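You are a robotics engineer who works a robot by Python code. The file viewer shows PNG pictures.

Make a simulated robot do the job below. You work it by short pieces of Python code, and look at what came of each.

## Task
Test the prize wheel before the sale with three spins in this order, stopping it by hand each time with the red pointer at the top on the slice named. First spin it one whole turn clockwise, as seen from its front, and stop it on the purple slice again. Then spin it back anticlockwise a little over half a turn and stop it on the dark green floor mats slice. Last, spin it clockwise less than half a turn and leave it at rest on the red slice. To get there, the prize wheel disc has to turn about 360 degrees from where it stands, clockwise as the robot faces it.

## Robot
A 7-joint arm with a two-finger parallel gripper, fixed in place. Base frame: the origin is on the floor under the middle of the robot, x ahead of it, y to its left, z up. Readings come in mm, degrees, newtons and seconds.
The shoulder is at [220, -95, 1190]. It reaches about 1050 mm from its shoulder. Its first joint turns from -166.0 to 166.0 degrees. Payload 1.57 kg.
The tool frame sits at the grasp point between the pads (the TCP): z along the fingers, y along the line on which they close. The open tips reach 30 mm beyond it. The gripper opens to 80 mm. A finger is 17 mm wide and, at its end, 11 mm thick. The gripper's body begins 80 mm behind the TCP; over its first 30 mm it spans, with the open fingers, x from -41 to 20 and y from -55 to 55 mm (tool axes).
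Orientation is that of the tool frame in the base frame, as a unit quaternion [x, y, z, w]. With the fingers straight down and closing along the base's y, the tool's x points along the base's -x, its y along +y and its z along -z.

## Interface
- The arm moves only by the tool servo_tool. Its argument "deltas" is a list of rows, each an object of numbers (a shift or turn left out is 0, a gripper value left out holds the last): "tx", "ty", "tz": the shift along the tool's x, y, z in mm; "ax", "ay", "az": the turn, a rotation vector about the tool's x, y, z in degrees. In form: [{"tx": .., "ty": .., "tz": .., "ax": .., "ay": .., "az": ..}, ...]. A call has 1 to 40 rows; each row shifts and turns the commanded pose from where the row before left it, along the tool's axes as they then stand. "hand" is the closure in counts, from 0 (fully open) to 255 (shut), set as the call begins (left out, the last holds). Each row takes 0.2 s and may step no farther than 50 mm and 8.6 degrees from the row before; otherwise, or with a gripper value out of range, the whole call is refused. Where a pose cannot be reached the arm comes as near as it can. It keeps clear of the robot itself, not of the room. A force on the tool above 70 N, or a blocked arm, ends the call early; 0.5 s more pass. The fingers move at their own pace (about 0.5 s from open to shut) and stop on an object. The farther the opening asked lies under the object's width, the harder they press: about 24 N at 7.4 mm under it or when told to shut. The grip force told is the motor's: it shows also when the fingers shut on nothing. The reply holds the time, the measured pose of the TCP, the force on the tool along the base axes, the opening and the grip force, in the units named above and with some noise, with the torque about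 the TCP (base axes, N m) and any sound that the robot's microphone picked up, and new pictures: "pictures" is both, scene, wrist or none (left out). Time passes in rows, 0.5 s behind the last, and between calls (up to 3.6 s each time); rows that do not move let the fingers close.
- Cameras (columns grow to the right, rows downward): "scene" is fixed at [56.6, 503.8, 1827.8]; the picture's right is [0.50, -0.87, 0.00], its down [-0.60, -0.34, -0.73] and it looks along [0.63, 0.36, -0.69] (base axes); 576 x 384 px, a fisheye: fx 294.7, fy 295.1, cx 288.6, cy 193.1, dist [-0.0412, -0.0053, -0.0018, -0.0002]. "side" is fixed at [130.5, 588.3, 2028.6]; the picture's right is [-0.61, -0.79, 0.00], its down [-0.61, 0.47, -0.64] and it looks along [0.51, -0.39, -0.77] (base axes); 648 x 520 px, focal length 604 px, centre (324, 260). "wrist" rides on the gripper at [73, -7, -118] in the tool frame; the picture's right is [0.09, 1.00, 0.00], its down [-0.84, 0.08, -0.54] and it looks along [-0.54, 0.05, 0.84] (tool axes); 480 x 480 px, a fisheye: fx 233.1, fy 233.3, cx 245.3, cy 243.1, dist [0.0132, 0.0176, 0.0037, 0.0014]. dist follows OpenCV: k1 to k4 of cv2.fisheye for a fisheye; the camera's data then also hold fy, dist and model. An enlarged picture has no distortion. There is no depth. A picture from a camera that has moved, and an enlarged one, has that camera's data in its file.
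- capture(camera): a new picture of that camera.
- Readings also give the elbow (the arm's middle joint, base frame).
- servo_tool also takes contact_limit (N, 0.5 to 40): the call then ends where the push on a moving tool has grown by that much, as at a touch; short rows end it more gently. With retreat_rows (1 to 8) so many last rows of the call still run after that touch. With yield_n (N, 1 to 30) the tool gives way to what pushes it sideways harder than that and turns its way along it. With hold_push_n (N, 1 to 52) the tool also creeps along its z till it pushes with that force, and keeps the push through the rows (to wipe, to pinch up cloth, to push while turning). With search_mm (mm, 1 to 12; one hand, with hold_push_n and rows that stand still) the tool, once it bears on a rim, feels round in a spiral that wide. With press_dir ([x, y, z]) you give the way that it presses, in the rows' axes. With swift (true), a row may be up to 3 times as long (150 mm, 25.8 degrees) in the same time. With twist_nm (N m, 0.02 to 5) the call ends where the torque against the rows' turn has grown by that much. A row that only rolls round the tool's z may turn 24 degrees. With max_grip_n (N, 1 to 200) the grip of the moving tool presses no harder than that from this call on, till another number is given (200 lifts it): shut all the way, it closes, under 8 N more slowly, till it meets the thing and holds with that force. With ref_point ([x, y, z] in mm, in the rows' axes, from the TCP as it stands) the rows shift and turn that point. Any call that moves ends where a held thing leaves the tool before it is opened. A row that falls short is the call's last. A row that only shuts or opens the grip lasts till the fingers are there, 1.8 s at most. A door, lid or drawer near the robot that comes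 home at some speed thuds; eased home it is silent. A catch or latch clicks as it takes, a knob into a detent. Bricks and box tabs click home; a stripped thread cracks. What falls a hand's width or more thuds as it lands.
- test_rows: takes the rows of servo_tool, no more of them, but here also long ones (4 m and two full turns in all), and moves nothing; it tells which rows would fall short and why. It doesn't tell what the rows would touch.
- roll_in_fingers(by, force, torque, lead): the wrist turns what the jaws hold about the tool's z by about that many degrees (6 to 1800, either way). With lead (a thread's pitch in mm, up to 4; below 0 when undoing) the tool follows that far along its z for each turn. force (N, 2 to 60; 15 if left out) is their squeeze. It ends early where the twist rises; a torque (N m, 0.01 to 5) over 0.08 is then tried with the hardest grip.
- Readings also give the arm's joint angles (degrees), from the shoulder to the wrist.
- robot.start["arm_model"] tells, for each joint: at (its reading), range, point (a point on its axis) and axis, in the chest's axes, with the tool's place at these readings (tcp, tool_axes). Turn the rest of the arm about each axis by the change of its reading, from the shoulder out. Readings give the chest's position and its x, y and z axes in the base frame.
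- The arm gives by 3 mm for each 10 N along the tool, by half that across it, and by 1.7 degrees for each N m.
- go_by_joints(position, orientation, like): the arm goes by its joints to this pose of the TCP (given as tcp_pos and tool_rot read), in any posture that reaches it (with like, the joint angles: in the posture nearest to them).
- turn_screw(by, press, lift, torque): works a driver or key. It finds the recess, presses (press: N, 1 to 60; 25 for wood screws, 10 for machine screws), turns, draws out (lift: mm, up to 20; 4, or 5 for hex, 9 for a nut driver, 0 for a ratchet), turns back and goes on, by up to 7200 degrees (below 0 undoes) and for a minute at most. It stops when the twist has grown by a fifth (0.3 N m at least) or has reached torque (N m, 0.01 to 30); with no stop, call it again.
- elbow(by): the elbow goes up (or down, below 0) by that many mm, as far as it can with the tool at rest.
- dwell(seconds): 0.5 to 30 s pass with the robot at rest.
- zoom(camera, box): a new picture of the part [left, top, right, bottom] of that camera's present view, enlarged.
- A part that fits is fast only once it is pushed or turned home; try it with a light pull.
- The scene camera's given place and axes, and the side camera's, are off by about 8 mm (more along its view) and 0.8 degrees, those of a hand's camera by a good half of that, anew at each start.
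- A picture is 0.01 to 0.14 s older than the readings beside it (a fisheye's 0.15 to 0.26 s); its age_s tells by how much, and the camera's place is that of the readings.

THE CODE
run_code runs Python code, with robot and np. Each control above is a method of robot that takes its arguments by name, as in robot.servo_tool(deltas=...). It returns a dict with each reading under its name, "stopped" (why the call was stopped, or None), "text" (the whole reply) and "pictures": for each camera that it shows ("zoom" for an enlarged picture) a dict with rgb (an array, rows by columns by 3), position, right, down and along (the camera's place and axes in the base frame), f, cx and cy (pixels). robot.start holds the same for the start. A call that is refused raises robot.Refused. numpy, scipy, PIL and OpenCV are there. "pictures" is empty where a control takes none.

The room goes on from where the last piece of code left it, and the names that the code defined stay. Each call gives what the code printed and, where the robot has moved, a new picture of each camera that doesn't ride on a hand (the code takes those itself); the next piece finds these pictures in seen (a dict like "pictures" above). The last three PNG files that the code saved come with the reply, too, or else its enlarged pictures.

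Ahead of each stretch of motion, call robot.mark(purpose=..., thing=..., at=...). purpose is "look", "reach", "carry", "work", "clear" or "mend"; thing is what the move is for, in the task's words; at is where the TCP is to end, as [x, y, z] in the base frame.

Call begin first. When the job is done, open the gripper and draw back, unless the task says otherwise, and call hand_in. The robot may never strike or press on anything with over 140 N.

Request:
begin()

```text
The code runs in /workdir/runs/start0.
clock: 0.0
tcp_pos: [597.9, -80.6, 1558.3]
tool_rot: [-0.001, 1.0, -0.001, -0.001]
force: [0.3, 0.1, -0.9]
torque: [0.0, 0.01, 0.01]
width: 80.1
grasp_force: 0.1
joint angles: [0.0, -2.2, 2.2, 74.0, -52.9, 138.7, -50.7]
elbow: [244.0, -93.6, 1625.7]
chest position: [220.6, -0.5, 1189.6]
chest axes: [[1.0, -0.0002, -0.0008], [0.0002, 1.0, 0.0005], [0.0008, -0.0005, 1.0]]
at 0 s; pictures: scene, side
```

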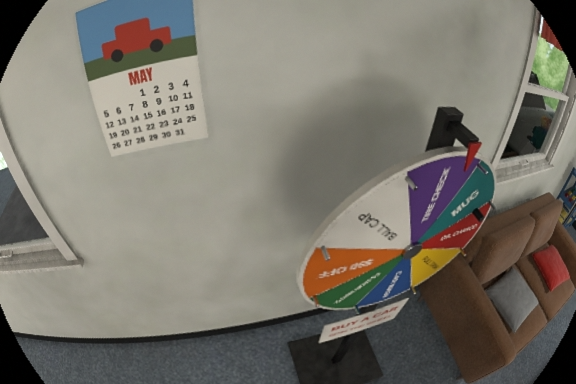

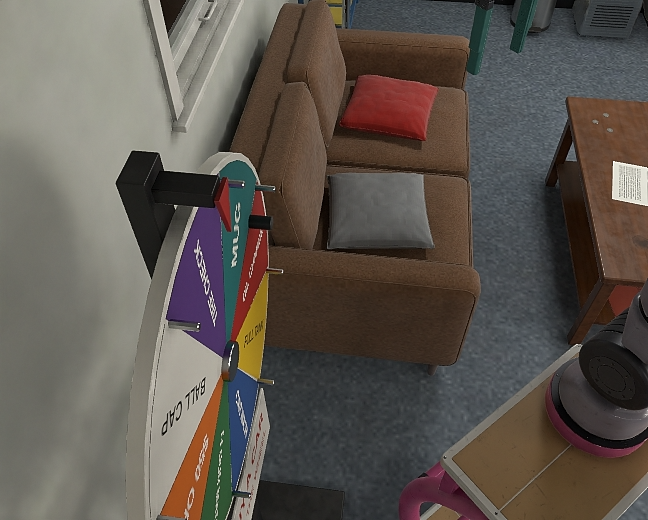

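```python
from PIL import Image
import json
print({k:v for k,v in robot.start.items() if k!='pictures'})
for k,p in robot.start['pictures'].items():
    print(k,{a:b for a,b in p.items() if a!='rgb'})
z1=robot.zoom(camera='scene',box=[280,95,520,335])
z2=robot.zoom(camera='side',box=[100,130,330,360])
w=robot.capture(camera='wrist')
for n,z in (('z1',z1),('z2',z2),('w',w)):
    for k,p in z['pictures'].items():
        print(n,k,p['rgb'].shape,{a:b for a,b in p.items() if a!='rgb'})
        Image.fromarray(p['rgb']).save(n+'.png')
```

```text
{'stopped': None, 'text': 'clock: 0.0\ntcp_pos: [597.9, -80.6, 1558.3]\ntool_rot: [-0.001, 1.0, -0.001, -0.001]\nforce: [0.3, 0.1, -0.9]\ntorque: [0.0, 0.01, 0.01]\nwidth: 80.1\ngrasp_force: 0.1\njoint angles: [0.0, -2.2, 2.2, 74.0, -52.9, 138.7, -50.7]\nelbow: [244.0, -93.6, 1625.7]\nchest position: [220.6, -0.5, 1189.6]\nchest axes: [[1.0, -0.0002, -0.0008], [0.0002, 1.0, 0.0005], [0.0008, -0.0005, 1.0]]', 'clock': 0.0, 'tcp_pos': [597.9, -80.6, 1558.3], 'tool_rot': [-0.001, 1.0, -0.001, -0.001], 'force': [0.3, 0.1, -0.9], 'torque': [0.0, 0.01, 0.01], 'width': 80.1, 'grasp_force': 0.1, 'joint angles': [0.0, -2.2, 2.2, 74.0, -52.9, 138.7, -50.7], 'elbow': [244.0, -93.6, 1625.7], 'chest position': [220.6, -0.5, 1189.6], 'chest axes': [[1.0, -0.0002, -0.0008], [0.0002, 1.0, 0.0005], [0.0008, -0.0005, 1.0]], 'arm_model': {'at': [-0.02, -2.22, 2.19, 73.98, -52.89, 138.67, -50.73], 'range': [[-164.0, 164.0], [-84.0, 118.0], [-147.0, 147.0], [2.0, 147.0], [-164.0, 164.0], [-164.0, 164.0], [-172.0, 172.0]], 'point': [[-0.8, -94.5, -149.3], [-0.9, -94.4, 0.7], [-6.1, -94.3, 131.0], [22.3, -92.6, 436.6], [126.6, -88.4, 513.8], [375.3, -78.6, 596.0], [375.3, -78.7, 526.0]], 'axis': [[0.0008, -0.0005, -1.0], [-0.0004, 1.0, -0.0005], [-0.0396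, 0.0005, 0.9992], [-0.0386, 0.9993, -0.002], [0.9488, 0.0373, 0.3137], [0.6709, 0.5477, -0.4999], [0.0009, -0.0005, -1.0]], 'slides': [False, False, False, False, False, False, False], 'tcp': [375.5, -78.7, 371.0], 'tool_axes': [[-1.0, 0.0002, -0.0009], [0.0002, 1.0, -0.0005], [0.0009, -0.0005, -1.0]]}}
scene {'position': array([  56.6,  503.8, 1827.8]), 'right': array([ 0.5006, -0.8656,  0.    ]), 'down': array([-0.5957, -0.3446, -0.7255]), 'along': array([ 0.628 ,  0.3632, -0.6882]), 'f': 294.7, 'cx': 288.6, 'cy': 193.1, 'fy': 295.1, 'dist': array([-0.0412, -0.0053, -0.0018, -0.0002]), 'model': 'fisheye', 'age_s': 0.202}
wrist {'position': array([ 525.4,  -86.1, 1675.7]), 'right': array([-0.092 ,  0.9958, -0.001 ]), 'down': array([0.8374, 0.0778, 0.5411]), 'along': array([ 0.5388,  0.0489, -0.841 ]), 'f': 233.1, 'cx': 245.3, 'cy': 243.1, 'fy': 233.3, 'dist': array([0.0132, 0.0176, 0.0037, 0.0014]), 'model': 'fisheye', 'age_s': 0.158}
side {'position': array([ 130.5,  588.3, 2028.6]), 'right': array([-0.6098, -0.7926,  0.    ]), 'down': array([-0.6098,  0.4691, -0.6388]), 'along': array([ 0.5063, -0.3895, -0.7693]), 'f': 604.4, 'cx': 324.0, 'cy': 260.0, 'age_s': 0.015}
z1 zoom (576, 576, 3) {'position': array([  56.6,  503.8, 1827.8]), 'right': array([ 0.5006, -0.8656,  0.    ]), 'down': array([-0.5957, -0.3446, -0.7255]), 'along': array([ 0.628 ,  0.3632, -0.6882]), 'f': 457.3, 'cx': 14.5, 'cy': 225.0, 'age_s': 0.202}
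z2 zoom (520, 648, 3) {'position': array([ 130.5,  588.3, 2028.6]), 'right': array([-0.6098, -0.7926,  0.    ]), 'down': array([-0.6098,  0.4691, -0.6388]), 'along': array([ 0.5063, -0.3895, -0.7693]), 'f': 1366.5, 'cx': 570.4, 'cy': 293.9, 'age_s': 0.015}
w wrist (480, 480, 3) {'position': array([ 525.4,  -86.1, 1675.7]), 'right': array([-0.092 ,  0.9958, -0.001 ]), 'down': array([0.8374, 0.0778, 0.5411]), 'along': array([ 0.5388,  0.0489, -0.841 ]), 'f': 233.1, 'cx': 245.3, 'cy': 243.1, 'fy': 233.3, 'dist': array([0.0132, 0.0176, 0.0037, 0.0014]), 'model': 'fisheye', 'age_s': 0.158}
at 0 s; pictures: z1.png, z2.png, w.png
```

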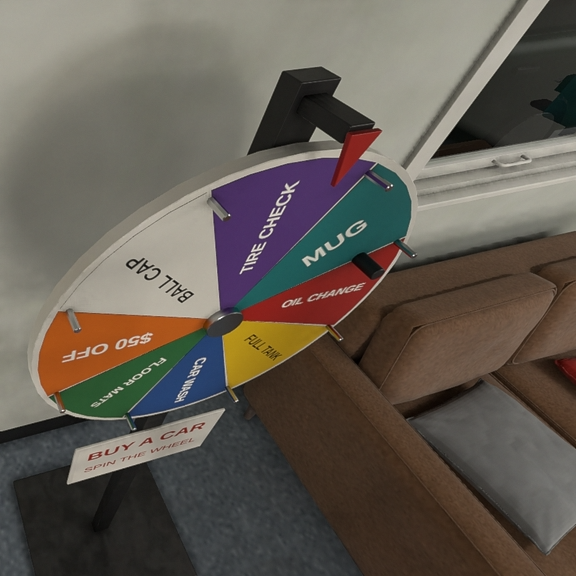

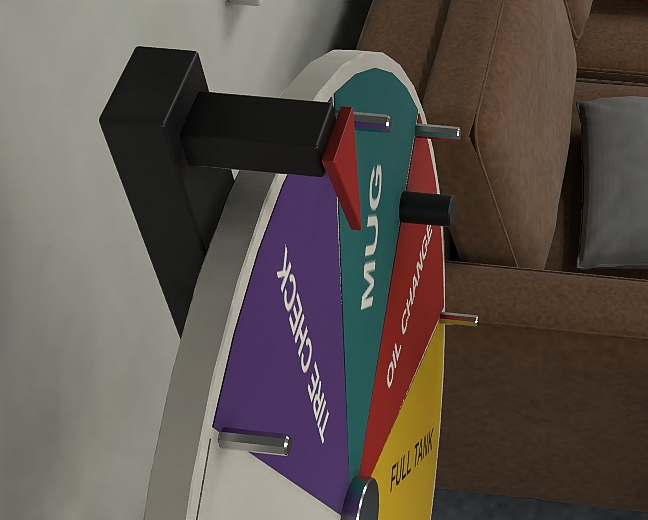

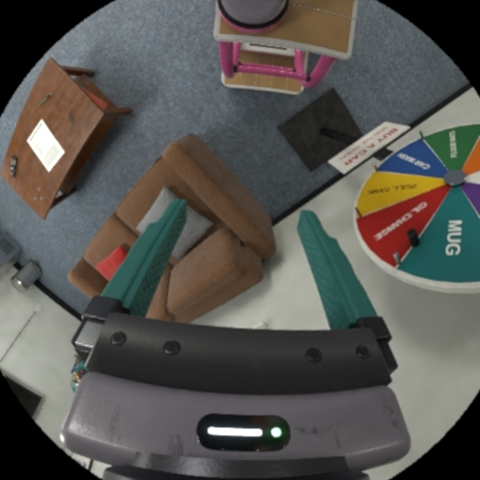

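```python
def zz(cam,box,name):
    z=robot.zoom(camera=cam,box=box)
    p=z['pictures']['zoom']
    Image.fromarray(p['rgb']).save(name+'.png')
    print(name,p['rgb'].shape,{a:b for a,b in p.items() if a!='rgb'})
    return p
pz1=z1['pictures']['zoom'];pz2=z2['pictures']['zoom'];pw=w['pictures']['wrist']
pz3=zz('side',[110,290,340,520],'z3')
pz4=zz('wrist',[335,110,480,300],'z4')
pz5=zz('scene',[395,135,505,270],'z5')
```

```text
z3 (520, 648, 3) {'position': array([ 130.5,  588.3, 2028.6]), 'right': array([-0.6098, -0.7926,  0.    ]), 'down': array([-0.6098,  0.4691, -0.6388]), 'along': array([ 0.5063, -0.3895, -0.7693]), 'f': 1366.5, 'cx': 547.8, 'cy': -67.8, 'age_s': 0.015}
z4 (480, 480, 3) {'position': array([ 525.4,  -86.1, 1675.7]), 'right': array([-0.092 ,  0.9958, -0.001 ]), 'down': array([0.8374, 0.0778, 0.5411]), 'along': array([ 0.5388,  0.0489, -0.841 ]), 'f': 359.1, 'cx': -140.8, 'cy': 348.1, 'age_s': 0.158}
z5 (576, 576, 3) {'position': array([  56.6,  503.8, 1827.8]), 'right': array([ 0.5006, -0.8656,  0.    ]), 'down': array([-0.5957, -0.3446, -0.7255]), 'along': array([ 0.628 ,  0.3632, -0.6882]), 'f': 954.1, 'cx': -358.9, 'cy': 245.4, 'age_s': 0.202}
at 0 s; pictures: z3.png, z4.png, z5.png
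```

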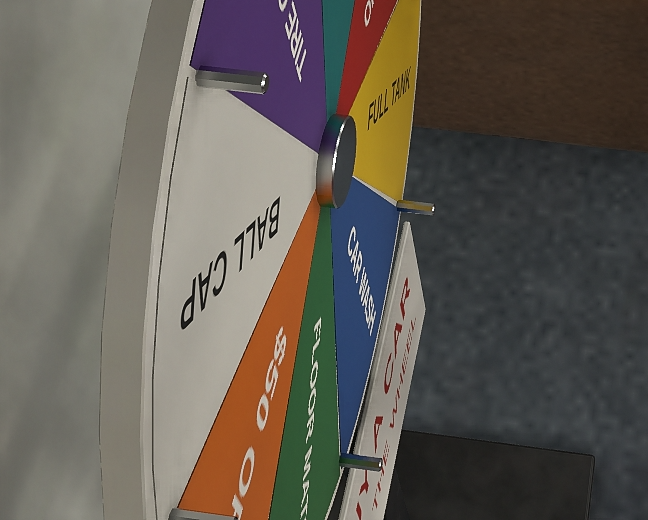

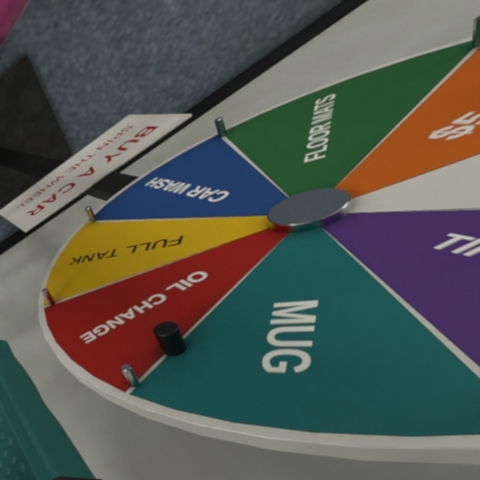

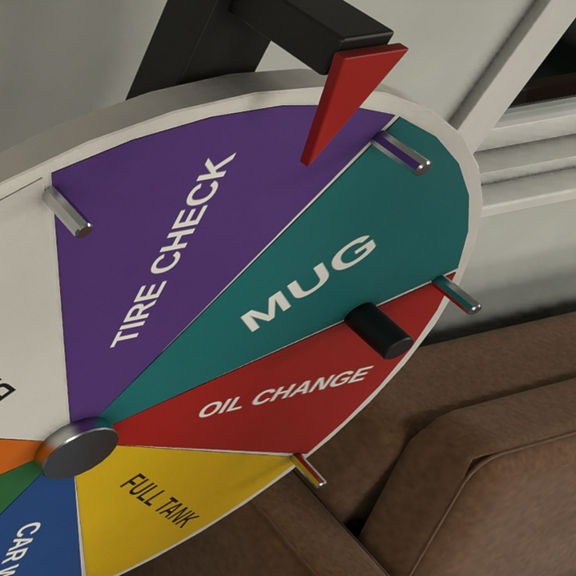

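```python
from scipy.optimize import least_squares
from scipy.spatial.transform import Rotation as Rot
def ray(p,uv):
    d=p['right']*(uv[0]-p['cx'])/p['f']+p['down']*(uv[1]-p['cy'])/p['f']+p['along']
    return np.array(p['position'],float),d/np.linalg.norm(d)
def tri(obs):
    A=np.zeros((3,3));b=np.zeros(3)
    for p,uv in obs:
        o,d=ray(p,uv);M=np.eye(3)-np.outer(d,d);A+=M;b+=M@o
    X=np.linalg.solve(A,b)
    return X,[round(float(np.linalg.norm(np.cross(X-ray(p,uv)[0],ray(p,uv)[1]))),1) for p,uv in obs]
OBS={
't0':[(pz5,(85,230)),(pz2,(288,445)),(pz3,(266,84))],
't1':[(pz5,(424,167)),(pz2,(387,123))],
't2':[(pz5,(476,309)),(pz2,(458,133)),(pz4,(127,368))],
't3':[(pz5,(323,484)),(pz2,(476,320)),(pz4,(46,291))],
't4':[(pz1,(237,401)),(pz3,(433,209)),(pz4,(89,208))],
't5':[(pz1,(134,429)),(pz3,(381,464)),(pz4,(218,120))],
't6':[(pz1,(63,412)),(pz4,(477,19))],
't7':[(pz1,(77,330))],
'b0':[(pz5,(48,192)),(pz2,(221,438)),(pz3,(198,77))],
'b1':[(pz5,(379,137))],
'b2':[(pz5,(437,281)),(pz2,(417,130)),(pz4,(134,383))],
'b3':[(pz5,(296,456)),(pz2,(441,318)),(pz4,(52,303))],
'b4':[(pz3,(398,206)),(pz4,(93,220))],
'b5':[(pz3,(341,460)),(pz4,(222,136))],
'kt':[(pz5,(398,348)),(pz2,(452,210)),(pz4,(166,330))],
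'kb':[(pz5,(361,315)),(pz2,(404,207)),(pz4,(174,347))],
'hub':[(pz5,(81,454)),(pz3,(344,162)),(pz4,(308,206))],
'ptr':[(pz5,(306,165)),(pz2,(359,229))],
}
T={}
for k,o in OBS.items():
    if len(o)>1:
        T[k],r=tri(o);print(k,T[k].round(1),r)
P=np.array([T['t%d'%i] for i in range(7)])
c=P.mean(0);u,s,vt=np.linalg.svd(P-c);print(vt[2],s)
```

```text
t0 [ 486.1  481.4 1497.3] [6.3, 3.2, 3.1]
t1 [ 651.   325.1 1486.5] [5.0, 5.0]
t2 [ 730.6  227.7 1354. ] [8.9, 9.3, 1.5]
t3 [ 728.3  228.3 1144.5] [11.0, 10.1, 3.0]
t4 [621.6 334.2 995.4] [11.2, 9.9, 3.9]
t5 [473.8 484.1 992.2] [10.8, 9.8, 3.5]
t6 [ 367.2  597.  1133.2] [2.1, 2.1]
b0 [ 508.7  504.4 1496.7] [6.9, 3.6, 3.3]
b2 [ 752.   248.5 1351.8] [9.3, 10.0, 1.6]
b3 [ 749.9  248.5 1141.2] [10.4, 10.0, 2.3]
b4 [ 643.9  349.6 1003.7] [1.6, 1.6]
b5 [ 497.2  499.  1002.2] [0.1, 0.1]
kt [ 689.2  263.8 1333.9] [9.3, 9.0, 1.7]
kb [ 711.5  287.2 1332.9] [8.3, 9.1, 1.5]
hub [ 563.2  422.9 1248.8] [7.7, 8.0, 0.9]
ptr [ 558.8  396.1 1523.5] [5.1, 5.1]
[ 0.71356173  0.70031105 -0.01985169] [555.34276905 456.8189855    7.05326556]
at 0 s; pictures: none, as the robot has not moved
```

```python
def camname(p):
    pos=np.array(p['position'])
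    if np.linalg.norm(pos-[56.6,503.8,1827.8])<2: return 'scene'
    if np.linalg.norm(pos-[130.5,588.3,2028.6])<2: return 'side'
    return 'wrist'
def proj(p,X,dp=np.zeros(6)):
    R=np.array([p['right'],p['down'],p['along']])
    x=R@(X-np.array(p['position']))
    x=Rot.from_rotvec(np.radians(dp[3:])).apply(x-dp[:3])
    if p.get('model')=='fisheye':
        r=np.hypot(x[0],x[1]);th=np.arctan2(r,x[2]);k=p['dist']
        td=th*(1+k[0]*th**2+k[1]*th**4+k[2]*th**6+k[3]*th**8)
        return np.array([p['cx']+p['f']*td*x[0]/r,p['cy']+p['fy']*td*x[1]/r])
    return np.array([p['cx']+p['f']*x[0]/x[2],p['cy']+p['f']*x[1]/x[2]])
def frame(yaw,tilt):
    y,t=np.radians([yaw,tilt])
    a=np.array([np.cos(y)*np.cos(t),np.sin(y)*np.cos(t),np.sin(t)]) # into the wheel
    r=np.array([np.sin(y),-np.cos(y),0]); up=np.cross(r,a)
    return a,r,up
names=['cx','cy','cz','yaw','tilt','Rp','hp','Rk','hk','ak','hh','ptrR','ptrH']+['a%d'%i for i in range(8)]
x0=[570,430,1248,45,0,270,30,210,33,67,10,275,25,-24,24,67,112,157,202,247,292]
def wp(m,R,ang,h):
    a,r,up=frame(m['yaw'],m['tilt']);t=np.radians(ang)
    return np.array([m['cx'],m['cy'],m['cz']])+R*(np.sin(t)*r+np.cos(t)*up)-h*a
def pt(m,k):
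    if k=='kt':return wp(m,m['Rk'],m['ak'],m['hk'])
    if k=='kb':return wp(m,m['Rk'],m['ak'],0)
    if k=='hub':return wp(m,0,0,m['hh'])
    if k=='ptr':return wp(m,m['ptrR'],0,m['ptrH'])
    return wp(m,m['Rp'],m['a'+k[1]],m['hp'] if k[0]=='t' else 0)
cams=['scene','side','wrist']
def res(x,verbose=False):
    m=dict(zip(names,x));d={c:x[len(names)+6*i:len(names)+6*i+6] for i,c in enumerate(cams)}
    out=[]
    for k,o in OBS.items():
        for p,uv in o:
            e=proj(p,pt(m,k),d[camname(p)])-uv
            out+=list(e/(2.5 if k[0]=='b' or k=='kb' else 1.2))
            if verbose:print(k,camname(p),e.round(1))
    for c in cams:
        s=0.55 if c=='wrist' else 1
        out+=list(d[c][:3]/(np.array([5,5,8])*s))+list(d[c][3:]/(0.5*s))
    out.append(m['tilt']/0.3)
    return np.array(out)
sol=least_squares(res,np.r_[x0,np.zeros(18)])
m=dict(zip(names,sol.x));cov=np.linalg.inv(sol.jac.T@sol.jac)
for n,v,s in zip(names,sol.x,np.sqrt(np.diag(cov))):print(n,round(v,1),'+-',round(s,1))
print(sol.x[len(names):].reshape(3,6).round(2),sol.cost);res(sol.x,True);
print(pt(m,'kt'))
```

```text
cx 570.7 +- 3.7
cy 434.6 +- 4.0
cz 1250.7 +- 5.3
yaw 45.0 +- 0.3
tilt -0.1 +- 0.2
Rp 276.9 +- 2.1
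hp 30.0 +- 0.5
Rk 218.2 +- 1.7
hk 33.6 +- 0.8
ak 67.6 +- 0.3
hh 10.6 +- 0.7
ptrR 287.3 +- 2.7
ptrH 42.5 +- 0.9
a0 -22.2 +- 0.2
a1 22.5 +- 0.3
a2 68.2 +- 0.3
a3 112.8 +- 0.2
a4 157.7 +- 0.3
a5 202.4 +- 0.3
a6 246.9 +- 0.3
a7 293.0 +- 0.5
[[ 0.28  1.91  1.26 -0.52 -0.21  0.42]
 [-1.26  2.8   3.34  0.46  0.25 -0.16]
 [-0.35  0.96 -2.58 -0.1  -0.03 -0.1 ]] 10.88329941075742
t0 scene [-0.8  0.3]
t0 side [-0.4  0.2]
t0 side [-1.  -0.5]
t1 scene [-0.6  0.1]
t1 side [ 1.1 -0.3]
t2 scene [0.2 0.9]
t2 side [0.3 0.1]
t2 wrist [-0.1 -0. ]
t3 scene [-0.5 -0.2]
t3 side [0.1 0.1]
t3 wrist [-0.4 -0.6]
t4 scene [-0.5 -0.3]
t4 side [0.1 0.2]
t4 wrist [-0.8 -0.4]
t5 scene [ 0.7 -0.1]
t5 side [-0.1  0.3]
t5 wrist [-0.1 -0.6]
t6 scene [0.1 0.2]
t6 wrist [0. 0.]
t7 scene [0.3 0.2]
b0 scene [2.7 1.1]
b0 side [1.8 0.1]
b0 side [ 2.2 -0.6]
b1 scene [ 0.1 -1.8]
b2 scene [ 2.  -1.2]
b2 side [-0.7 -0.6]
b2 wrist [1.5 1.2]
b3 scene [-0.2 -1.6]
b3 side [-0.9 -1.5]
b3 wrist [1.3 0.5]
b4 side [-0.2 -0.9]
b4 wrist [1.3 0.8]
b5 side [ 0.2 -1. ]
b5 wrist [0. 0.]
kt scene [0.6 0.3]
kt side [-1.1  0.4]
kt wrist [-0.3 -0.7]
kb scene [-1.1 -1.5]
kb side [-1. -1.]
kb wrist [0.  1.9]
hub scene [-0.3  0. ]
hub side [0.6 0.3]
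hub wrist [0.4 1.1]
ptr scene [ 0.3 -0.3]
ptr side [-0.1  0.6]
[ 689.67368887  268.2655116  1333.71178726]
at 0 s; pictures: none, as the robot has not moved
```

```python
am=robot.start['arm_model']
CH=np.array(robot.start['chest position']);CA=np.array(robot.start['chest axes']).T
q0=np.array(am['at']);PT=np.array(am['point']);AX=np.array(am['axis']);AX/=np.linalg.norm(AX,axis=1)[:,None];RG=np.array(am['range'])
def fk(q,full=False):
    R=np.eye(3);t=np.zeros(3);pts=[];axs=[]
    for i in range(7):
        pts.append(CH+CA@(R@PT[i]+t));axs.append(CA@R@AX[i])
        Ri=Rot.from_rotvec(AX[i]*np.radians(q[i]-q0[i])).as_matrix()
        t=R@(PT[i]-Ri@PT[i])+t;R=R@Ri
    p=CH+CA@(R@np.array(am['tcp'])+t);Rt=CA@R@np.array(am['tool_axes']).T
    return (p,Rt,np.array(pts),np.array(axs)) if full else (p,Rt)
def ik(q,p,R,it=30):
    q=np.array(q,float)
    for _ in range(it):
        pc,Rc,pts,axs=fk(q,True)
        e=np.r_[(p-pc)/1000,Rot.from_matrix(R@Rc.T).as_rotvec()*0.3]
        if np.linalg.norm(e)<1e-5:break
        J=np.vstack([np.cross(axs,(pc-pts)/1000).T,axs.T*0.3])
        q+=np.degrees(J.T@np.linalg.solve(J@J.T+1e-5*np.eye(6),e))
    return q
def toolR(m,roll):
    # roll: clockwise angle from 'up' of the tool's x axis (camera side)
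    a,r,up=frame(m['yaw'],m['tilt']);t=np.radians(roll)
    x=np.sin(t)*r+np.cos(t)*up
    return np.array([x,np.cross(a,x),a]).T
def rows_from(p,R,poses):
    rows=[]
    for pn,Rn in poses:
        d=R.T@(pn-p);w_=np.degrees(Rot.from_matrix(R.T@Rn).as_rotvec())
        rows.append(dict(tx=float(d[0]),ty=float(d[1]),tz=float(d[2]),ax=float(w_[0]),ay=float(w_[1]),az=float(w_[2])))
        p,R=pn,Rn
    return rows
def interp(p,R,p2,R2,n):
    w_=Rot.from_matrix(R.T@R2).as_rotvec()
    return [(p+(p2-p)*i/n,R@Rot.from_rotvec(w_*i/n).as_matrix()) for i in range(1,n+1)]
p_s=np.array(robot.start['tcp_pos']);R_s=Rot.from_quat(robot.start['tool_rot']).as_matrix()
print(fk(q0)[0],p_s)
np.set_printoptions(suppress=True,linewidth=160)
for roll0 in (67.5,0,-60,-112.5,-160):
    pre=wp(m,m['Rk'],m['ak'],130);Rg=toolR(m,roll0)
    q=q0.copy()
    for p,R in interp(p_s,R_s,pre,Rg,30):q=ik(q,p,R)
    print('roll0',roll0,'turn',np.degrees(Rot.from_matrix(R_s.T@Rg).magnitude()).round(),q.round())
    for th in range(0,361,5):
        q=ik(q,wp(m,m['Rk'],m['ak']+th,38),toolR(m,roll0+th))
        if th%45==0 and roll0 in(67.5,-112.5):print('  ',th,q.round(),fk(q,True)[2][3].round())
    print(robot.test_rows(deltas=rows_from(p_s,R_s,interp(p_s,R_s,pre,Rg,5)))['text'])
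```

```text
[ 596.38106  -79.4606  1560.26025] [ 597.9  -80.6 1558.3]
roll0 67.5 turn 164.0 [ 69. -42.  76. 147.  -4. -92. -29.]
   0 [ 78. -45.  88. 134.  -1. -84. -29.] [ 193.  214. 1498.]
   45 [ 104.  -44.  130.  139.   24. -104.   -2.] [ 328.  210. 1484.]
   90 [ 111.  -52.  162.  136.   50. -114.   30.] [ 364.  244. 1425.]
   135 [ 107.  -51.  183.  127.   64. -108.   54.] [ 325.  252. 1433.]
   180 [107. -39. 197. 119.  71. -96.  73.] [ 296.  201. 1501.]
   225 [114. -22. 206. 115.  72. -78.  95.] [ 285.   93. 1579.]
   270 [129.  -4. 206. 118.  62. -51. 130.] [ 248.  -32. 1621.]
   315 [140.   3. 191. 126.  22. -38. 203.] [ 226.  -79. 1626.]
   360 [148.  -8. 181. 134.   2. -62. 273.] [ 304.  -41. 1615.]
would fall short: row 5 (row 5: joint 4 at its end (1 is at the shoulder); short by 30.0 mm and 14.0 degrees; no clear posture reaches the last pose from here; it does with the tool turned by [-4.0, 4.0, -14.0] degrees about the base axes)
roll0 0 turn 149.0 [ -4.  -3.  25. 147. 142.  66.  -6.]
every row is in reach
roll0 -60 turn 112.0 [ -4.  -3.  24. 147. 142.  66. -66.]
every row is in reach
roll0 -112.5 turn 92.0 [ -13.   -2.   16.  147.  143.   66. -119.]
   0 [ -15.    8.   19.  134.  150.   62. -124.] [ 314.  -55. 1615.]
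   45 [ -13.   34.   24.  139.  140.   93. -106.] [ 482.  -20. 1531.]
   90 [-19.  59.  35. 136. 135. 118. -92.] [ 579.   57. 1387.]
   135 [-29.  73.  54. 127. 136. 132. -76.] [ 574.  138. 1293.]
   180 [-34.  80.  80. 119. 138. 135. -58.] [ 553.  179. 1258.]
   225 [-34.  84. 107. 115. 138. 136. -41.] [ 554.  180. 1244.]
   270 [-31.  92. 133. 118. 138. 135. -23.] [ 578.  154. 1202.]
   315 [-30. 108. 159. 126. 140. 131.  -4.] [ 581.  131. 1095.]
   360 [-40. 129. 187. 134. 150. 119.  23.] [503. 133. 948.]
every row is in reach
roll0 -160 turn 93.0 [ -27.   -2.    2.  147.  143.   66. -167.]
every row is in reach
at 0 s; pictures: scene, side
```

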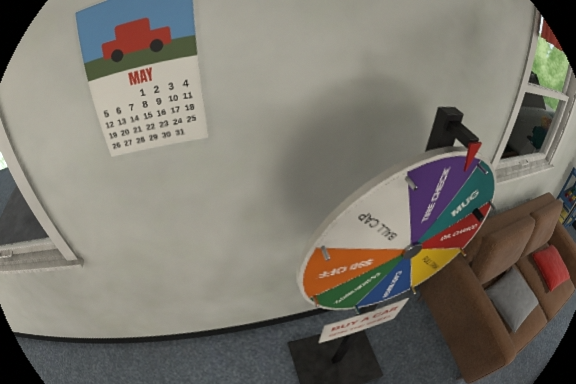

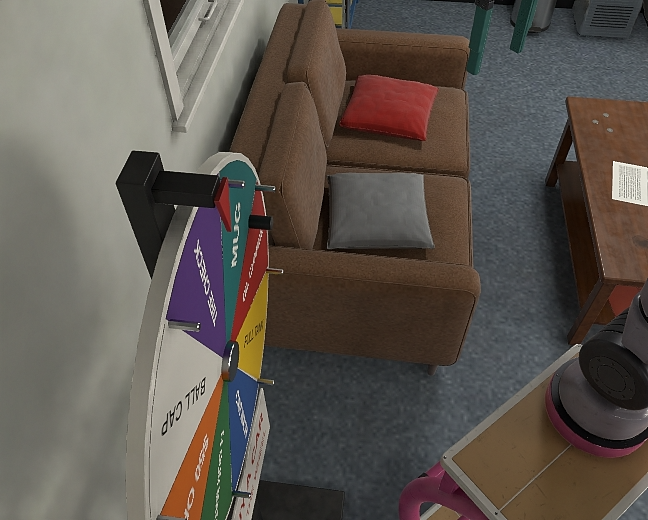

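```python
def trial(roll0,ratio,hpre=110,ths=None):
    pre=wp(m,m['Rk'],m['ak'],hpre);Rg=toolR(m,roll0)
    poses=interp(p_s,R_s,pre,Rg,2)
    if ths is None: ths=list(np.arange(0,361,20))+list(np.linspace(360,135,11)[1:])+list(np.linspace(135,270,7)[1:])
    for th in ths: poses.append((wp(m,m['Rk'],m['ak']+th,38),toolR(m,roll0+ratio*th)))
    try:
        r=robot.test_rows(deltas=rows_from(p_s,R_s,poses))
        return r
    except robot.Refused as e: return {'text':'refused '+str(e)}
ths=list(np.arange(0,361,15))+list(np.linspace(360,135,11)[1:])
for roll0,ratio in((-112.5,1),(-112.5,0.85),(-112.5,0.75),(-135,0.85),(-150,0.85),(-112.5,0),(-60,0)):
    r=trial(roll0,ratio,ths=ths);print(roll0,ratio,r['text'])
print(r.keys())
# elbow-up solutions around the circle
def ik_ref(q,p,R,qref,wt):
    def f(q):
        pc,Rc=fk(q);return np.r_[(p-pc),np.degrees(Rot.from_matrix(R@Rc.T).as_rotvec())*5,(q-qref)*wt]
    return least_squares(f,q).x
for q3 in (-40,0,20,50,80):
    q=np.array([-15,8,19,134,150,62,-124.])
    print('q3',q3)
    for th in range(0,361,15):
        q=ik_ref(q,wp(m,m['Rk'],m['ak']+th,38),toolR(m,-112.5+th),np.array([0,0,q3,0,0,0,0]),np.array([0,0,0.05,0,0,0,0]))
        if th%45==0:print('  ',th,q.round(),fk(q,True)[2][3].round())
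```

```text
-112.5 1 would fall short: row 27 (row 27: joint 3, 5 at its end (1 is at the shoulder); short by 48.0 mm and 13.0 degrees; another posture of the arm reaches the last pose)
-112.5 0.85 would fall short: row 27 (row 27: joint 3, 5 at its end (1 is at the shoulder); short by 38.0 mm and 8.0 degrees; another posture of the arm reaches the last pose)
-112.5 0.75 would fall short: row 27 (row 27: joint 3, 5 at its end (1 is at the shoulder); short by 48.0 mm and 10.0 degrees; another posture of the arm reaches the last pose)
-135 0.85 would fall short: row 27 (row 27: joint 3, 5 at its end (1 is at the shoulder); short by 38.0 mm and 8.0 degrees; another posture of the arm reaches the last pose)
-150 0.85 would fall short: row 27 (row 27: joint 3, 5 at its end (1 is at the shoulder); short by 48.0 mm and 10.0 degrees; another posture of the arm reaches the last pose)
-112.5 0 every row is in reach
-60 0 would fall short: row 18, 19, 20, 21, 22, 23, 24, 25, 26, 27, 28, 29, 30, 31, 32, 33, 34 (row 18: joint 5, 7 at its end (1 is at the shoulder); short by 49.0 mm and 1.0 degrees; another posture of the arm reaches the last pose)
dict_keys(['stopped', 'text', 'would fall short', 'pictures'])
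q3 -40
   0 [ -70.   10.  -40.  134.  145.   65. -113.] [ 281.   -3. 1613.]
   45 [-68.  39. -40. 139. 139. 102. -74.] [ 355.  171. 1509.]
   90 [-89.  62. -40. 135. 165. 106. -20.] [ 253.  303. 1368.]
   135 [-110.   62.  -40.  127.  195.   81.   27.] [ 105.  287. 1369.]
   180 [-119.   46.  -40.  119.  211.   64.   53.] [  81.  210. 1470.]
   225 [-120.   25.  -40.  115.  218.   55.   76.] [ 137.  102. 1571.]
   270 [-113.    5.  -40.  118.  215.   47.  109.] [ 218.  -24. 1621.]
   315 [-94.  -4. -40. 126. 186.  39. 177.] [ 246.  -94. 1626.]
   360 [-70.  10. -40. 134. 145.  65. 247.] [ 281.   -3. 1613.]
q3 0
   0 [ -33.    8.   -0.  134.  148.   62. -120.] [ 304.  -40. 1615.]
   45 [-33.  31.   0. 139. 139.  96. -95.] [ 438.   48. 1540.]
   90 [-52.  50.   0. 136. 147. 118. -61.] [ 442.  188. 1437.]
   135 [-75.  51.  -0. 127. 176. 107. -13.] [ 311.  256. 1434.]
   180 [-87.  38.  -0. 119. 199.  87.  26.] [ 233.  204. 1508.]
   225 [-87.  20.  -0. 115. 213.  69.  60.] [ 229.   94. 1584.]
   270 [-75.   4.   0. 118. 215.  50. 105.] [ 237.  -30. 1622.]
   315 [-52.  -3.  -0. 126. 182.  38. 182.] [ 230.  -82. 1626.]
   360 [-33.   8.   0. 134. 148.  62. 240.] [ 304.  -40. 1615.]
q3 20
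   0 [ -14.    8.   20.  134.  150.   61. -124.] [ 315.  -56. 1615.]
   45 [ -16.   33.   20.  139.  140.   93. -104.] [ 475.   -9. 1534.]
   90 [-33.  53.  20. 136. 140. 119. -79.] [ 521.  119. 1422.]
   135 [-58.  53.  20. 127. 165. 117. -32.] [ 407.  226. 1420.]
   180 [-71.  40.  20. 119. 192.  97.  13.] [ 306.  201. 1500.]
   225 [-71.  21.  20. 115. 209.  76.  53.] [ 271.   93. 1581.]
   270 [-56.   4.  20. 118. 215.  51. 104.] [ 245.  -32. 1621.]
   315 [-31.  -3.  20. 126. 181.  38. 185.] [ 223.  -77. 1626.]
   360 [-14.   8.  20. 134. 150.  61. 236.] [ 315.  -56. 1615.]
q3 50
   0 [  13.   12.   50.  134.  154.   60. -131.] [ 339.  -90. 1610.]
   45 [  10.   44.   50.  139.  142.   87. -123.] [ 543. -118. 1483.]
   90 [  -6.   70.   50.  136.  131.  115. -108.] [ 632.  -21. 1314.]
   135 [-32.  69.  50. 127. 140. 131. -69.] [ 555.  153. 1320.]
   180 [-49.  51.  50. 119. 173. 115. -13.] [ 431.  192. 1442.]
   225 [-48.  28.  50. 115. 201.  88.  40.] [ 351.   95. 1561.]
   270 [-28.   5.  50. 118. 215.  54. 100.] [ 264.  -36. 1621.]
   315 [  1.  -5.  50. 126. 178.  38. 191.] [ 207.  -64. 1625.]
   360 [ 13.  12.  50. 134. 154.  60. 229.] [ 339.  -90. 1610.]
q3 80
   0 [  34.   28.   80.  134.  164.   58. -155.] [ 414. -178. 1572.]
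   45 [  28.   79.   80.  139.  151.   78. -164.] [ 618. -258. 1265.]
   90 [  16.  118.   80.  136.  131.   89. -152.] [ 596. -159.  979.]
   135 [ -14.  110.   80.  127.  117.  120. -113.] [ 605.   40. 1036.]
   180 [-34.  81.  80. 119. 137. 135. -59.] [ 554.  178. 1254.]
   225 [-32.  49.  80. 115. 180. 111.  10.] [ 482.  117. 1468.]
   270 [ -4.  14.  80. 118. 212.  63.  88.] [ 328.  -47. 1610.]
   315 [ 38. -23.  74. 126. 153.  40. 229.] [ 119.   34. 1595.]
   360 [ 80. -62.  80. 134. 127.  94. 296.] [ 191.  286. 1402.]
at 0 s; pictures: scene, side
```

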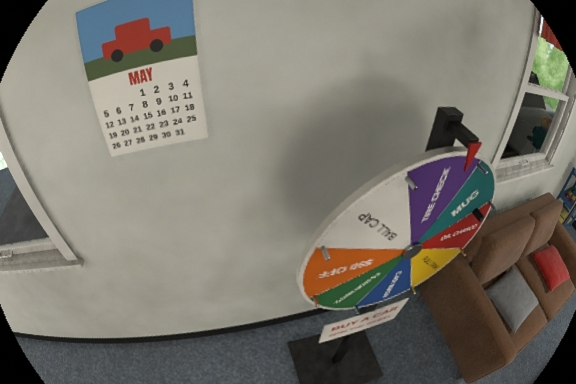

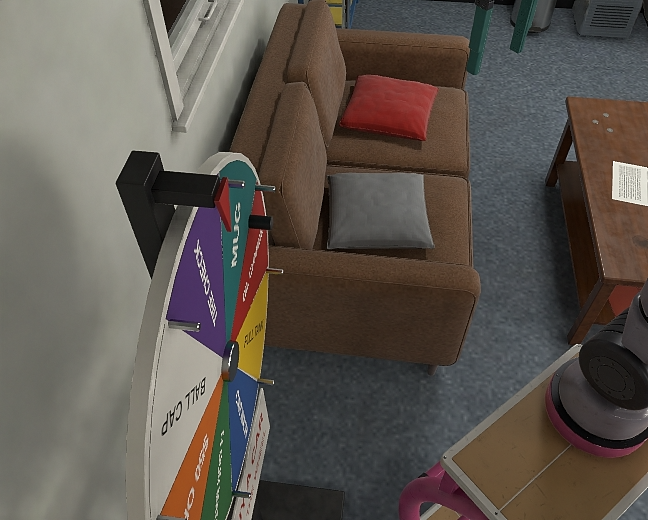

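```python
for q3 in (-60,-30,0,30,60):
    q=np.array([-15,8,19,134,0,-62,-180.])
    print('q3',q3)
    for th in range(0,361,15):
        q=ik_ref(q,wp(m,m['Rk'],m['ak']+th,38),toolR(m,-112.5+th),np.array([0,0,q3,0,0,0,0]),np.array([0,0,0.05,0,0,0,0]))
        if th%45==0:print('  ',th,q.round(),fk(q,True)[2][3].round())
```

```text
q3 -60
   0 [ -87.   15.  -60.  134.   -1.  -67. -250.] [ 261.   33. 1606.]
   45 [ -83.   52.  -60.  139.   27. -106. -170.] [ 296.  254. 1441.]
   90 [-106.   82.  -60.  135.   50.  -92. -112.] [ 132.  331. 1233.]
   135 [-126.   80.  -60.  127.   53.  -62.  -90.] [  -6.  274. 1249.]
   180 [-132.   59.  -60.  119.   59.  -48.  -80.] [ -11.  211. 1400.]
   225 [-134.   33.  -60.  115.   63.  -44.  -68.] [  70.  114. 1543.]
   270 [-131.    7.  -60.  118.   58.  -44.  -44.] [ 199.  -18. 1619.]
   315 [-116.   -7.  -60.  126.   30.  -41.   11.] [ 265. -108. 1624.]
   360 [-87.  15. -60. 134.  -1. -67. 110.] [ 261.   33. 1606.]
q3 -30
   0 [ -61.    9.  -30.  134.    1.  -64. -261.] [ 287.  -14. 1614.]
   45 [ -60.   35.  -30.  139.   21. -100. -198.] [ 379.  136. 1524.]
   90 [ -80.   56.  -30.  135.   51. -110. -141.] [ 306.  277. 1402.]
   135 [-102.   57.  -30.  127.   63.  -89. -112.] [ 161.  283. 1400.]
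   180 [-111.   42.  -30.  119.   68.  -71.  -96.] [ 122.  209. 1488.]
   225 [-112.   23.  -30.  115.   69.  -59.  -77.] [ 163.   99. 1577.]
   270 [-104.    4.  -30.  118.   60.  -48.  -47.] [ 224.  -26. 1621.]
   315 [-83.  -4. -30. 126.  25. -39.  18.] [ 241.  -91. 1626.]
   360 [-61.   9. -30. 134.   1. -64.  99.] [ 287.  -14. 1614.]
q3 0
   0 [ -33.    8.   -0.  134.    2.  -62. -267.] [ 304.  -40. 1615.]
   45 [ -33.   31.   -0.  139.   17.  -96. -216.] [ 438.   48. 1540.]
   90 [ -52.   50.    0.  135.   47. -118. -162.] [ 442.  189. 1437.]
   135 [ -75.   51.   -0.  127.   64. -107. -125.] [ 311.  256. 1434.]
   180 [ -87.   38.    0.  119.   70.  -87. -103.] [ 233.  204. 1508.]
   225 [-87.  20.  -0. 115.  71. -69. -82.] [ 228.   94. 1584.]
   270 [-75.   4.   0. 118.  61. -50. -49.] [ 237.  -30. 1622.]
   315 [-52.  -3.  -0. 126.  22. -38.  22.] [ 230.  -82. 1626.]
   360 [-33.   8.  -0. 134.   2. -62.  93.] [ 304.  -40. 1615.]
q3 30
   0 [  -5.    9.   30.  134.    4.  -61. -273.] [ 321.  -65. 1614.]
   45 [  -7.   35.   30.  139.   15.  -92. -235.] [ 495.  -41. 1524.]
   90 [ -24.   56.   30.  136.   37. -119. -187.] [ 560.   78. 1402.]
   135 [ -49.   57.   30.  127.   62. -122. -138.] [ 456.  206. 1400.]
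   180 [ -63.   42.   30.  119.   71. -103. -110.] [ 344.  198. 1488.]
   225 [-63.  23.  30. 115.  72. -79. -86.] [ 294.   93. 1577.]
   270 [-47.   4.  30. 118.  62. -52. -50.] [ 250.  -33. 1621.]
   315 [-20.  -4.  30. 126.  20. -38.  26.] [ 219.  -74. 1626.]
   360 [ -5.   9.  30. 134.   4. -61.  87.] [ 321.  -65. 1614.]
q3 60
   0 [  21.   15.   60.  134.    7.  -59. -284.] [ 353. -108. 1606.]
   45 [  17.   52.   60.  139.   13.  -85. -263.] [ 570. -165. 1441.]
   90 [   2.   82.   60.  136.   19. -109. -231.] [ 654.  -78. 1233.]
   135 [ -25.   80.   60.  127.   47. -132. -168.] [ 597.  117. 1249.]
   180 [ -42.   59.   60.  119.   68. -122. -121.] [ 477.  188. 1400.]
   225 [-41.  33.  60. 115.  73. -94. -91.] [ 388.   99. 1543.]
   270 [-19.   7.  60. 118.  64. -55. -53.] [ 275.  -39. 1620.]
   315 [ 12.  -7.  60. 126.  14. -37.  34.] [ 196.  -54. 1624.]
   360 [ 21.  15.  60. 134.   7. -59.  76.] [ 353. -108. 1606.]
at 0 s; pictures: none, as the robot has not moved
```

```python
SH=fk(q0,True)[2][1]
def swivel(q):
    p,R,pts,axs=fk(q,True);u=pts[5]-SH;u/=np.linalg.norm(u)
    up=np.array([0,0,1.]);up=up-u*(u@up);up/=np.linalg.norm(up);rt=np.cross(u,up)
    e=pts[3]-SH;return np.degrees(np.arctan2(e@rt,e@up))
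def ik_sw(q,p,R,sw):
    def f(q):
        pc,Rc=fk(q);return np.r_[(p-pc),np.degrees(Rot.from_matrix(R@Rc.T).as_rotvec())*5,swivel(q)-sw]
    return least_squares(f,q).x
def wc(m,X):
    a,r,up=frame(m['yaw'],m['tilt']);d=np.array(X)-[m['cx'],m['cy'],m['cz']]
    return np.array([d@r,d@up,-d@a])
qs=np.array([-33,8,0,134,2,-62,-87.])
for sw in (0,20,40,60,80,100):
    qs=ik_sw(qs,wp(m,m['Rk'],m['ak'],38),toolR(m,67.5),sw);q=qs.copy()
    print('swivel',sw)
    for th in range(0,361,15):
        q=ik_sw(q,wp(m,m['Rk'],m['ak']+th,38),toolR(m,67.5+th),sw)
        if th%45==0:print('  ',th,q.round(),fk(q,True)[2][3].round())
```

```text
swivel 0
   0 [-33.   8.   0. 134.   2. -62. -87.] [ 304.  -40. 1615.]
   45 [-33.  31.  -0. 139.  17. -96. -36.] [ 438.   48. 1540.]
   90 [ -52.   50.   -0.  135.   47. -118.   18.] [ 442.  188. 1437.]
   135 [ -75.   51.   -0.  127.   64. -107.   56.] [ 311.  256. 1434.]
   180 [-87.  38.   0. 119.  70. -87.  77.] [ 233.  205. 1508.]
   225 [-87.  20.   0. 115.  71. -69.  98.] [ 228.   94. 1584.]
   270 [-75.   4.   0. 118.  61. -50. 131.] [ 237.  -30. 1622.]
   315 [-52.  -3.  -0. 126.  22. -38. 202.] [ 230.  -82. 1626.]
   360 [-33.   8.   0. 134.   2. -62. 273.] [ 304.  -40. 1615.]
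swivel 20
   0 [  29.   20.   71.  134.   10.  -58. -112.] [ 377. -138. 1595.]
   45 [ -3.  37.  35. 139.  14. -91. -58.] [ 505.  -57. 1518.]
   90 [ -30.   54.   23.  136.   40. -119.   -1.] [ 534.  106. 1417.]
   135 [ -54.   54.   24.  127.   63. -119.   45.] [ 424.  219. 1414.]
   180 [ -63.   42.   30.  119.   71. -103.   70.] [ 346.  199. 1488.]
   225 [-50.  27.  46. 115.  73. -86.  92.] [ 339.   95. 1565.]
   270 [ -3.  17.  84. 118.  67. -66. 121.] [ 348.  -48. 1605.]
   315 [ 43.  17. 107. 126.  41. -46. 175.] [ 330. -146. 1610.]
   360 [ 29.  20.  71. 134.  10. -58. 248.] [ 377. -138. 1595.]
swivel 40
   0 [  36.   37.   87.  134.   21.  -58. -137.] [ 456. -216. 1537.]
   45 [ 15.  50.  57. 139.  13. -85. -80.] [ 562. -151. 1455.]
   90 [ -13.   63.   42.  136.   31. -117.  -21.] [ 605.   21. 1358.]
   135 [ -38.   64.   43.  127.   58. -128.   32.] [ 520.  174. 1357.]
   180 [ -47.   53.   53.  119.   69. -118.   63.] [ 445.  191. 1430.]
   225 [ -35.   41.   71.  115.   73. -102.   86.] [ 437.  106. 1511.]
   270 [ -3.  33.  96. 118.  70. -83. 113.] [ 452.  -44. 1556.]
   315 [ 32.  33. 107. 126.  53. -59. 156.] [ 432. -182. 1561.]
   360 [ 36.  37.  87. 134.  21. -58. 223.] [ 456. -216. 1537.]
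swivel 60
   0 [  35.   54.   96.  134.   32.  -63. -160.] [ 529. -264. 1448.]
   45 [  24.   66.   72.  139.   14.  -81. -102.] [ 602. -223. 1358.]
   90 [  -1.   77.   56.  136.   22. -112.  -43.] [ 647.  -56. 1269.]
   135 [ -26.   77.   57.  127.   49. -132.   16.] [ 588.  126. 1269.]
   180 [ -38.   68.   69.  119.   65. -129.   53.] [ 519.  184. 1342.]
   225 [ -31.   56.   86.  115.   71. -117.   79.] [ 510.  127. 1429.]
   270 [ -7.  49. 104. 118.  71. -99. 106.] [ 535.  -18. 1483.]
   315 [ 24.  49. 111. 126.  60. -73. 143.] [ 526. -188. 1487.]
   360 [ 35.  54.  96. 134.  32. -63. 200.] [ 529. -264. 1448.]
swivel 80
   0 [  32.   71.  105.  134.   41.  -70. -180.] [ 588. -277. 1339.]
   45 [  28.   83.   82.  139.   16.  -78. -124.] [ 619. -263. 1239.]
   90 [   8.   92.   67.  136.   13. -104.  -65.] [ 655. -116. 1159.]
   135 [ -19.   92.   69.  127.   36. -129.   -5.] [ 618.   81. 1162.]
   180 [ -34.   83.   82.  119.   56. -136.   39.] [ 558.  177. 1235.]
   225 [ -32.   72.   98.  115.   66. -130.   70.] [ 550.  156. 1328.]
   270 [ -13.   64.  113.  118.   71. -114.   99.] [ 587.   28. 1392.]
   315 [ 15.  64. 118. 126.  64. -88. 133.] [ 599. -161. 1396.]
   360 [ 32.  71. 105. 134.  41. -70. 180.] [ 588. -277. 1339.]
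swivel 100
   0 [  26.   88.  113.  134.   48.  -79. -196.] [ 626. -252. 1223.]
   45 [  29.  101.   91.  139.   20.  -76. -146.] [ 613. -268. 1112.]
   90 [ 13. 109.  75. 136.   6. -94. -88.] [ 627. -152. 1043.]
   135 [ -14.  108.   79.  127.   20. -121.  -29.] [ 609.   44. 1048.]
   180 [ -33.  100.   94.  119.   41. -135.   20.] [ 558.  172. 1120.]
   225 [ -35.   88.  109.  115.   57. -137.   57.] [ 551.  187. 1220.]
   270 [ -21.   79.  122.  118.   67. -127.   91.] [ 602.   87. 1295.]
   315 [   6.   79.  126.  126.   66. -102.  124.] [ 642. -106. 1300.]
   360 [ 26.  88. 113. 134.  48. -79. 164.] [ 626. -252. 1223.]
at 0 s; pictures: none, as the robot has not moved
```

```python
for sw,hpre in ((10,120),(25,120),(40,120)):
    qg=ik_sw(np.array([20,20,60,140,10,-58,-112.]),wp(m,m['Rk'],m['ak'],hpre),toolR(m,67.5),sw)
    print('sw',sw,qg.round())
    pg=fk(qg)[0];poses=[]
    for s in np.linspace(0,1,11)[1:]:
        q=q0+(qg-q0)*s;p,R=fk(q);poses.append((p,R))
        u=(pg-p_s)/np.linalg.norm(pg-p_s)
        print('  ',round(s,1),p.round(),'dev',np.linalg.norm(np.cross(p-p_s,u)).round(),'tip',wc(m,p+30*R[:,2]).round(),R[:,2].round(2))
    for dend in (0,-20,-35,-50):
        ps=poses+[(wp(m,m['Rk'],m['ak']+th,38),toolR(m,67.5+th+dend*th/360)) for th in range(0,361,15)]
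        try:print(dend,robot.test_rows(deltas=rows_from(p_s,R_s,ps))['text'])
        except robot.Refused as e:print(e)
```

```text
sw 10 [ 65.   9.  99. 146.   4. -62. -97.]
   0.1 [ 640.  -82. 1509.] dev 56.0 tip [418. 228. 318.] [ 0.07 -0.12 -0.99]
   0.2 [ 684.  -69. 1459.] dev 107.0 tip [444. 179. 276.] [ 0.19 -0.17 -0.97]
   0.3 [ 722.  -42. 1411.] dev 147.0 tip [454. 132. 226.] [ 0.33 -0.14 -0.93]
   0.4 [ 750.   -3. 1368.] dev 170.0 tip [447.  90. 174.] [ 0.47 -0.05 -0.88]
   0.5 [ 764.   44. 1334.] dev 177.0 tip [423.  59. 126.] [ 0.58  0.08 -0.81]
   0.6 [ 762.   92. 1311.] dev 166.0 tip [387.  39.  87.] [ 0.67  0.24 -0.7 ]
   0.7 [ 747.  136. 1301.] dev 140.0 tip [343.  33.  63.] [ 0.73  0.4  -0.56]
   0.8 [ 718.  172. 1303.] dev 102.0 tip [295.  40.  54.] [ 0.75  0.53 -0.39]
   0.9 [ 679.  196. 1315.] dev 54.0 tip [247.  58.  63.] [ 0.74  0.64 -0.2 ]
   1.0 [ 629.  207. 1334.] dev 0.0 tip [202.  83.  90.] [ 0.71  0.71 -0.  ]
0 every row is in reach
-20 every row is in reach
-35 every row is in reach
-50 every row is in reach
sw 25 [  57.   22.   98.  146.   12.  -60. -116.]
   0.1 [ 646.  -74. 1499.] dev 61.0 tip [416. 218. 308.] [ 0.05 -0.1  -0.99]
   0.2 [ 692.  -54. 1436.] dev 117.0 tip [437. 156. 260.] [ 0.14 -0.12 -0.98]
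   0.3 [ 728.  -20. 1376.] dev 158.0 tip [440.  96. 206.] [ 0.25 -0.07 -0.96]
   0.4 [ 751.   25. 1324.] dev 180.0 tip [424.  45. 153.] [ 0.36  0.04 -0.93]
   0.5 [ 759.   76. 1285.] dev 181.0 tip [393.   8. 107.] [ 0.46  0.2  -0.87]
   0.6 [ 753.  125. 1263.] dev 165.0 tip [351. -11.  71.] [ 0.54  0.36 -0.76]
   0.7 [ 734.  167. 1259.] dev 134.0 tip [307. -10.  50.] [ 0.6   0.51 -0.62]
   0.8 [ 707.  196. 1273.] dev 94.0 tip [266.   9.  45.] [ 0.66  0.62 -0.43]
   0.9 [ 671.  210. 1299.] dev 48.0 tip [230.  41.  58.] [ 0.69  0.69 -0.22]
   1.0 [ 629.  207. 1334.] dev 0.0 tip [202.  83.  90.] [ 0.71  0.71 -0.  ]
0 every row is in reach
-20 every row is in reach
-35 every row is in reach
-50 every row is in reach
sw 40 [  53.   36.  101.  146.   22.  -60. -135.]
   0.1 [ 652.  -66. 1489.] dev 67.0 tip [414. 207. 298.] [ 0.03 -0.08 -1.  ]
   0.2 [ 700.  -37. 1414.] dev 126.0 tip [429. 133. 242.] [ 0.09 -0.08 -0.99]
   0.3 [ 734.    5. 1343.] dev 167.0 tip [423.  62. 184.] [ 0.18  0.   -0.98]
   0.4 [ 750.   58. 1283.] dev 184.0 tip [396.   4. 131.] [ 0.26  0.14 -0.96]
   0.5 [ 751.  114. 1242.] dev 179.0 tip [355. -35.  86.] [ 0.33  0.32 -0.89]
   0.6 [ 738.  165. 1224.] dev 155.0 tip [308. -50.  53.] [ 0.41  0.48 -0.78]
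   0.7 [ 718.  204. 1229.] dev 119.0 tip [264. -40.  36.] [ 0.48  0.62 -0.62]
   0.8 [ 692.  225. 1252.] dev 79.0 tip [231. -11.  35.] [ 0.56  0.71 -0.43]
   0.9 [ 663.  226. 1289.] dev 38.0 tip [211.  32.  53.] [ 0.64  0.73 -0.22]
   1.0 [ 629.  207. 1334.] dev 0.0 tip [202.  83.  90.] [ 0.71  0.71 -0.  ]
0 every row is in reach
-20 every row is in reach
-35 every row is in reach
-50 every row is in reach
at 0 s; pictures: scene, side
```

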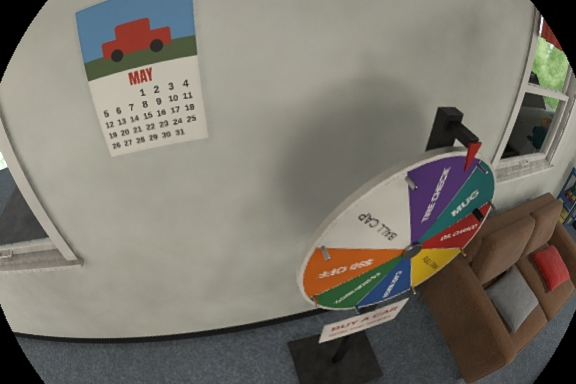

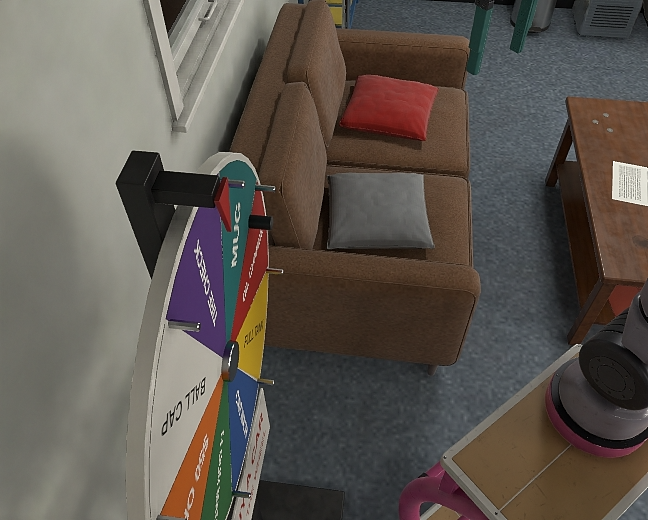

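```python
from scipy.interpolate import CubicSpline
HPRE=105
pre=wp(m,m['Rk'],m['ak'],HPRE);Rpre=toolR(m,m['ak'])
qg=ik_sw(np.array([20,20,60,140,10,-58,-112.]),pre,Rpre,20)
qa=ik(q0,p_s,R_s)
N=12;u=(pre-p_s)/np.linalg.norm(pre-p_s)
def f(x):
    Q=np.vstack([qa,x.reshape(N-1,7),qg])
    out=[(np.diff(Q,2,axis=0)*3).ravel(),(np.diff(Q,axis=0)*0.5).ravel()]
    for i in range(1,N):
        p,R=fk(Q[i]);out.append(0.15*(p-(p_s+(pre-p_s)*i/N)))
    return np.concatenate(out)
x=np.array([qa+(qg-qa)*i/N for i in range(1,N)]).ravel()
Q=np.vstack([qa,least_squares(f,x).x.reshape(N-1,7),qg])
for q in Q:
    p,R,pts,_=fk(q,True);print(q.round(),p.round(),'tip',wc(m,p+30*R[:,2]).round(),'cam',wc(m,p+R@[100,0,-118]).round(),'elb',pts[3].round())
cs=CubicSpline(np.linspace(0,1,N+1),Q)
def ease(n,k=3):
    v=np.ones(n)
    for i in range(k):v[i]=v[n-1-i]=(i+1)/(k+1)
    return np.cumsum(v)/v.sum()
ss=np.linspace(0,1,201);PP=[fk(cs(s)) for s in ss]
L=np.r_[0,np.cumsum([max(np.degrees(Rot.from_matrix(PP[i][1].T@PP[i+1][1]).magnitude())/8.6,np.linalg.norm(PP[i+1][0]-PP[i][0])/50) for i in range(200)])]
print(L[-1]);n=int(np.ceil(L[-1]*1.04))+2
appr=[fk(cs(np.interp(e*L[-1],L,ss))) for e in ease(n,2)]
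appr[-1]=(pre,Rpre)
rows_a=rows_from(p_s,R_s,appr)
def rowmax(rows):return max(np.linalg.norm([r['tx'],r['ty'],r['tz']]) for r in rows),max(np.linalg.norm([r['ax'],r['ay'],r['az']]) for r in rows)
print(n,rowmax(rows_a))
nc=40-n
ps=appr+[(wp(m,m['Rk'],m['ak']+th,38),toolR(m,m['ak']+th)) for th in np.linspace(0,360,nc)]
print(robot.test_rows(deltas=rows_from(p_s,R_s,ps))['text'])
```

```text
[  0.  -2.   2.  74. -53. 138. -51.] [ 598.  -81. 1558.] tip [384. 277. 346.] cam [313. 425. 416.] elb [ 244.  -93. 1626.]
[  2.  -7.   9.  82. -47. 123. -56.] [ 595.  -64. 1540.] tip [374. 259. 335.] cam [311. 398. 428.] elb [ 210.  -88. 1627.]
[  5. -11.  15.  89. -40. 107. -61.] [ 596.  -40. 1522.] tip [362. 242. 316.] cam [310. 371. 427.] elb [ 177.  -81. 1624.]
[  8. -15.  21.  97. -35.  92. -66.] [ 600.  -13. 1505.] tip [349. 226. 291.] cam [308. 347. 416.] elb [ 145.  -70. 1620.]
[ 12. -19.  27. 104. -29.  76. -71.] [ 607.   16. 1488.] tip [336. 211. 262.] cam [307. 325. 396.] elb [ 118.  -56. 1613.]
[ 16. -22.  32. 110. -24.  60. -75.] [ 619.   45. 1469.] tip [325. 196. 230.] cam [306. 305. 369.] elb [  99.  -39. 1606.]
[ 20. -24.  39. 116. -19.  43. -80.] [ 635.   76. 1448.] tip [316. 178. 193.] cam [306. 285. 335.] elb [  92.  -22. 1601.]
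[ 25. -23.  45. 121. -14.  27. -85.] [ 655.  108. 1422.] tip [307. 154. 152.] cam [308. 261. 295.] elb [ 100.   -8. 1601.]
[ 30. -20.  53. 125.  -9.   9. -90.] [ 675.  142. 1388.] tip [296. 123. 112.] cam [311. 230. 254.] elb [ 126.   -4. 1607.]
[ 35. -14.  62. 129.  -4.  -8. -95.] [ 688.  174. 1351.] tip [278.  87.  77.] cam [313. 191. 218.] elb [ 169.  -15. 1617.]
[  41.   -5.   72.  134.    0.  -26. -100.] [ 686.  201. 1319.] tip [253.  58.  56.] cam [310. 151. 198.] elb [ 225.  -48. 1624.]
[  47.    6.   82.  139.    5.  -43. -105.] [ 668.  219. 1310.] tip [224.  53.  54.] cam [302. 124. 198.] elb [ 283. -104. 1622.]
[  53.   18.   92.  144.   10.  -60. -110.] [ 639.  218. 1334.] tip [202.  83.  75.] cam [294. 121. 223.] elb [ 332. -177. 1604.]
21.216784847299376
25 (np.float64(33.20269677680932), np.float64(7.933253242891666))
every row is in reach
at 0 s; pictures: scene, side
```

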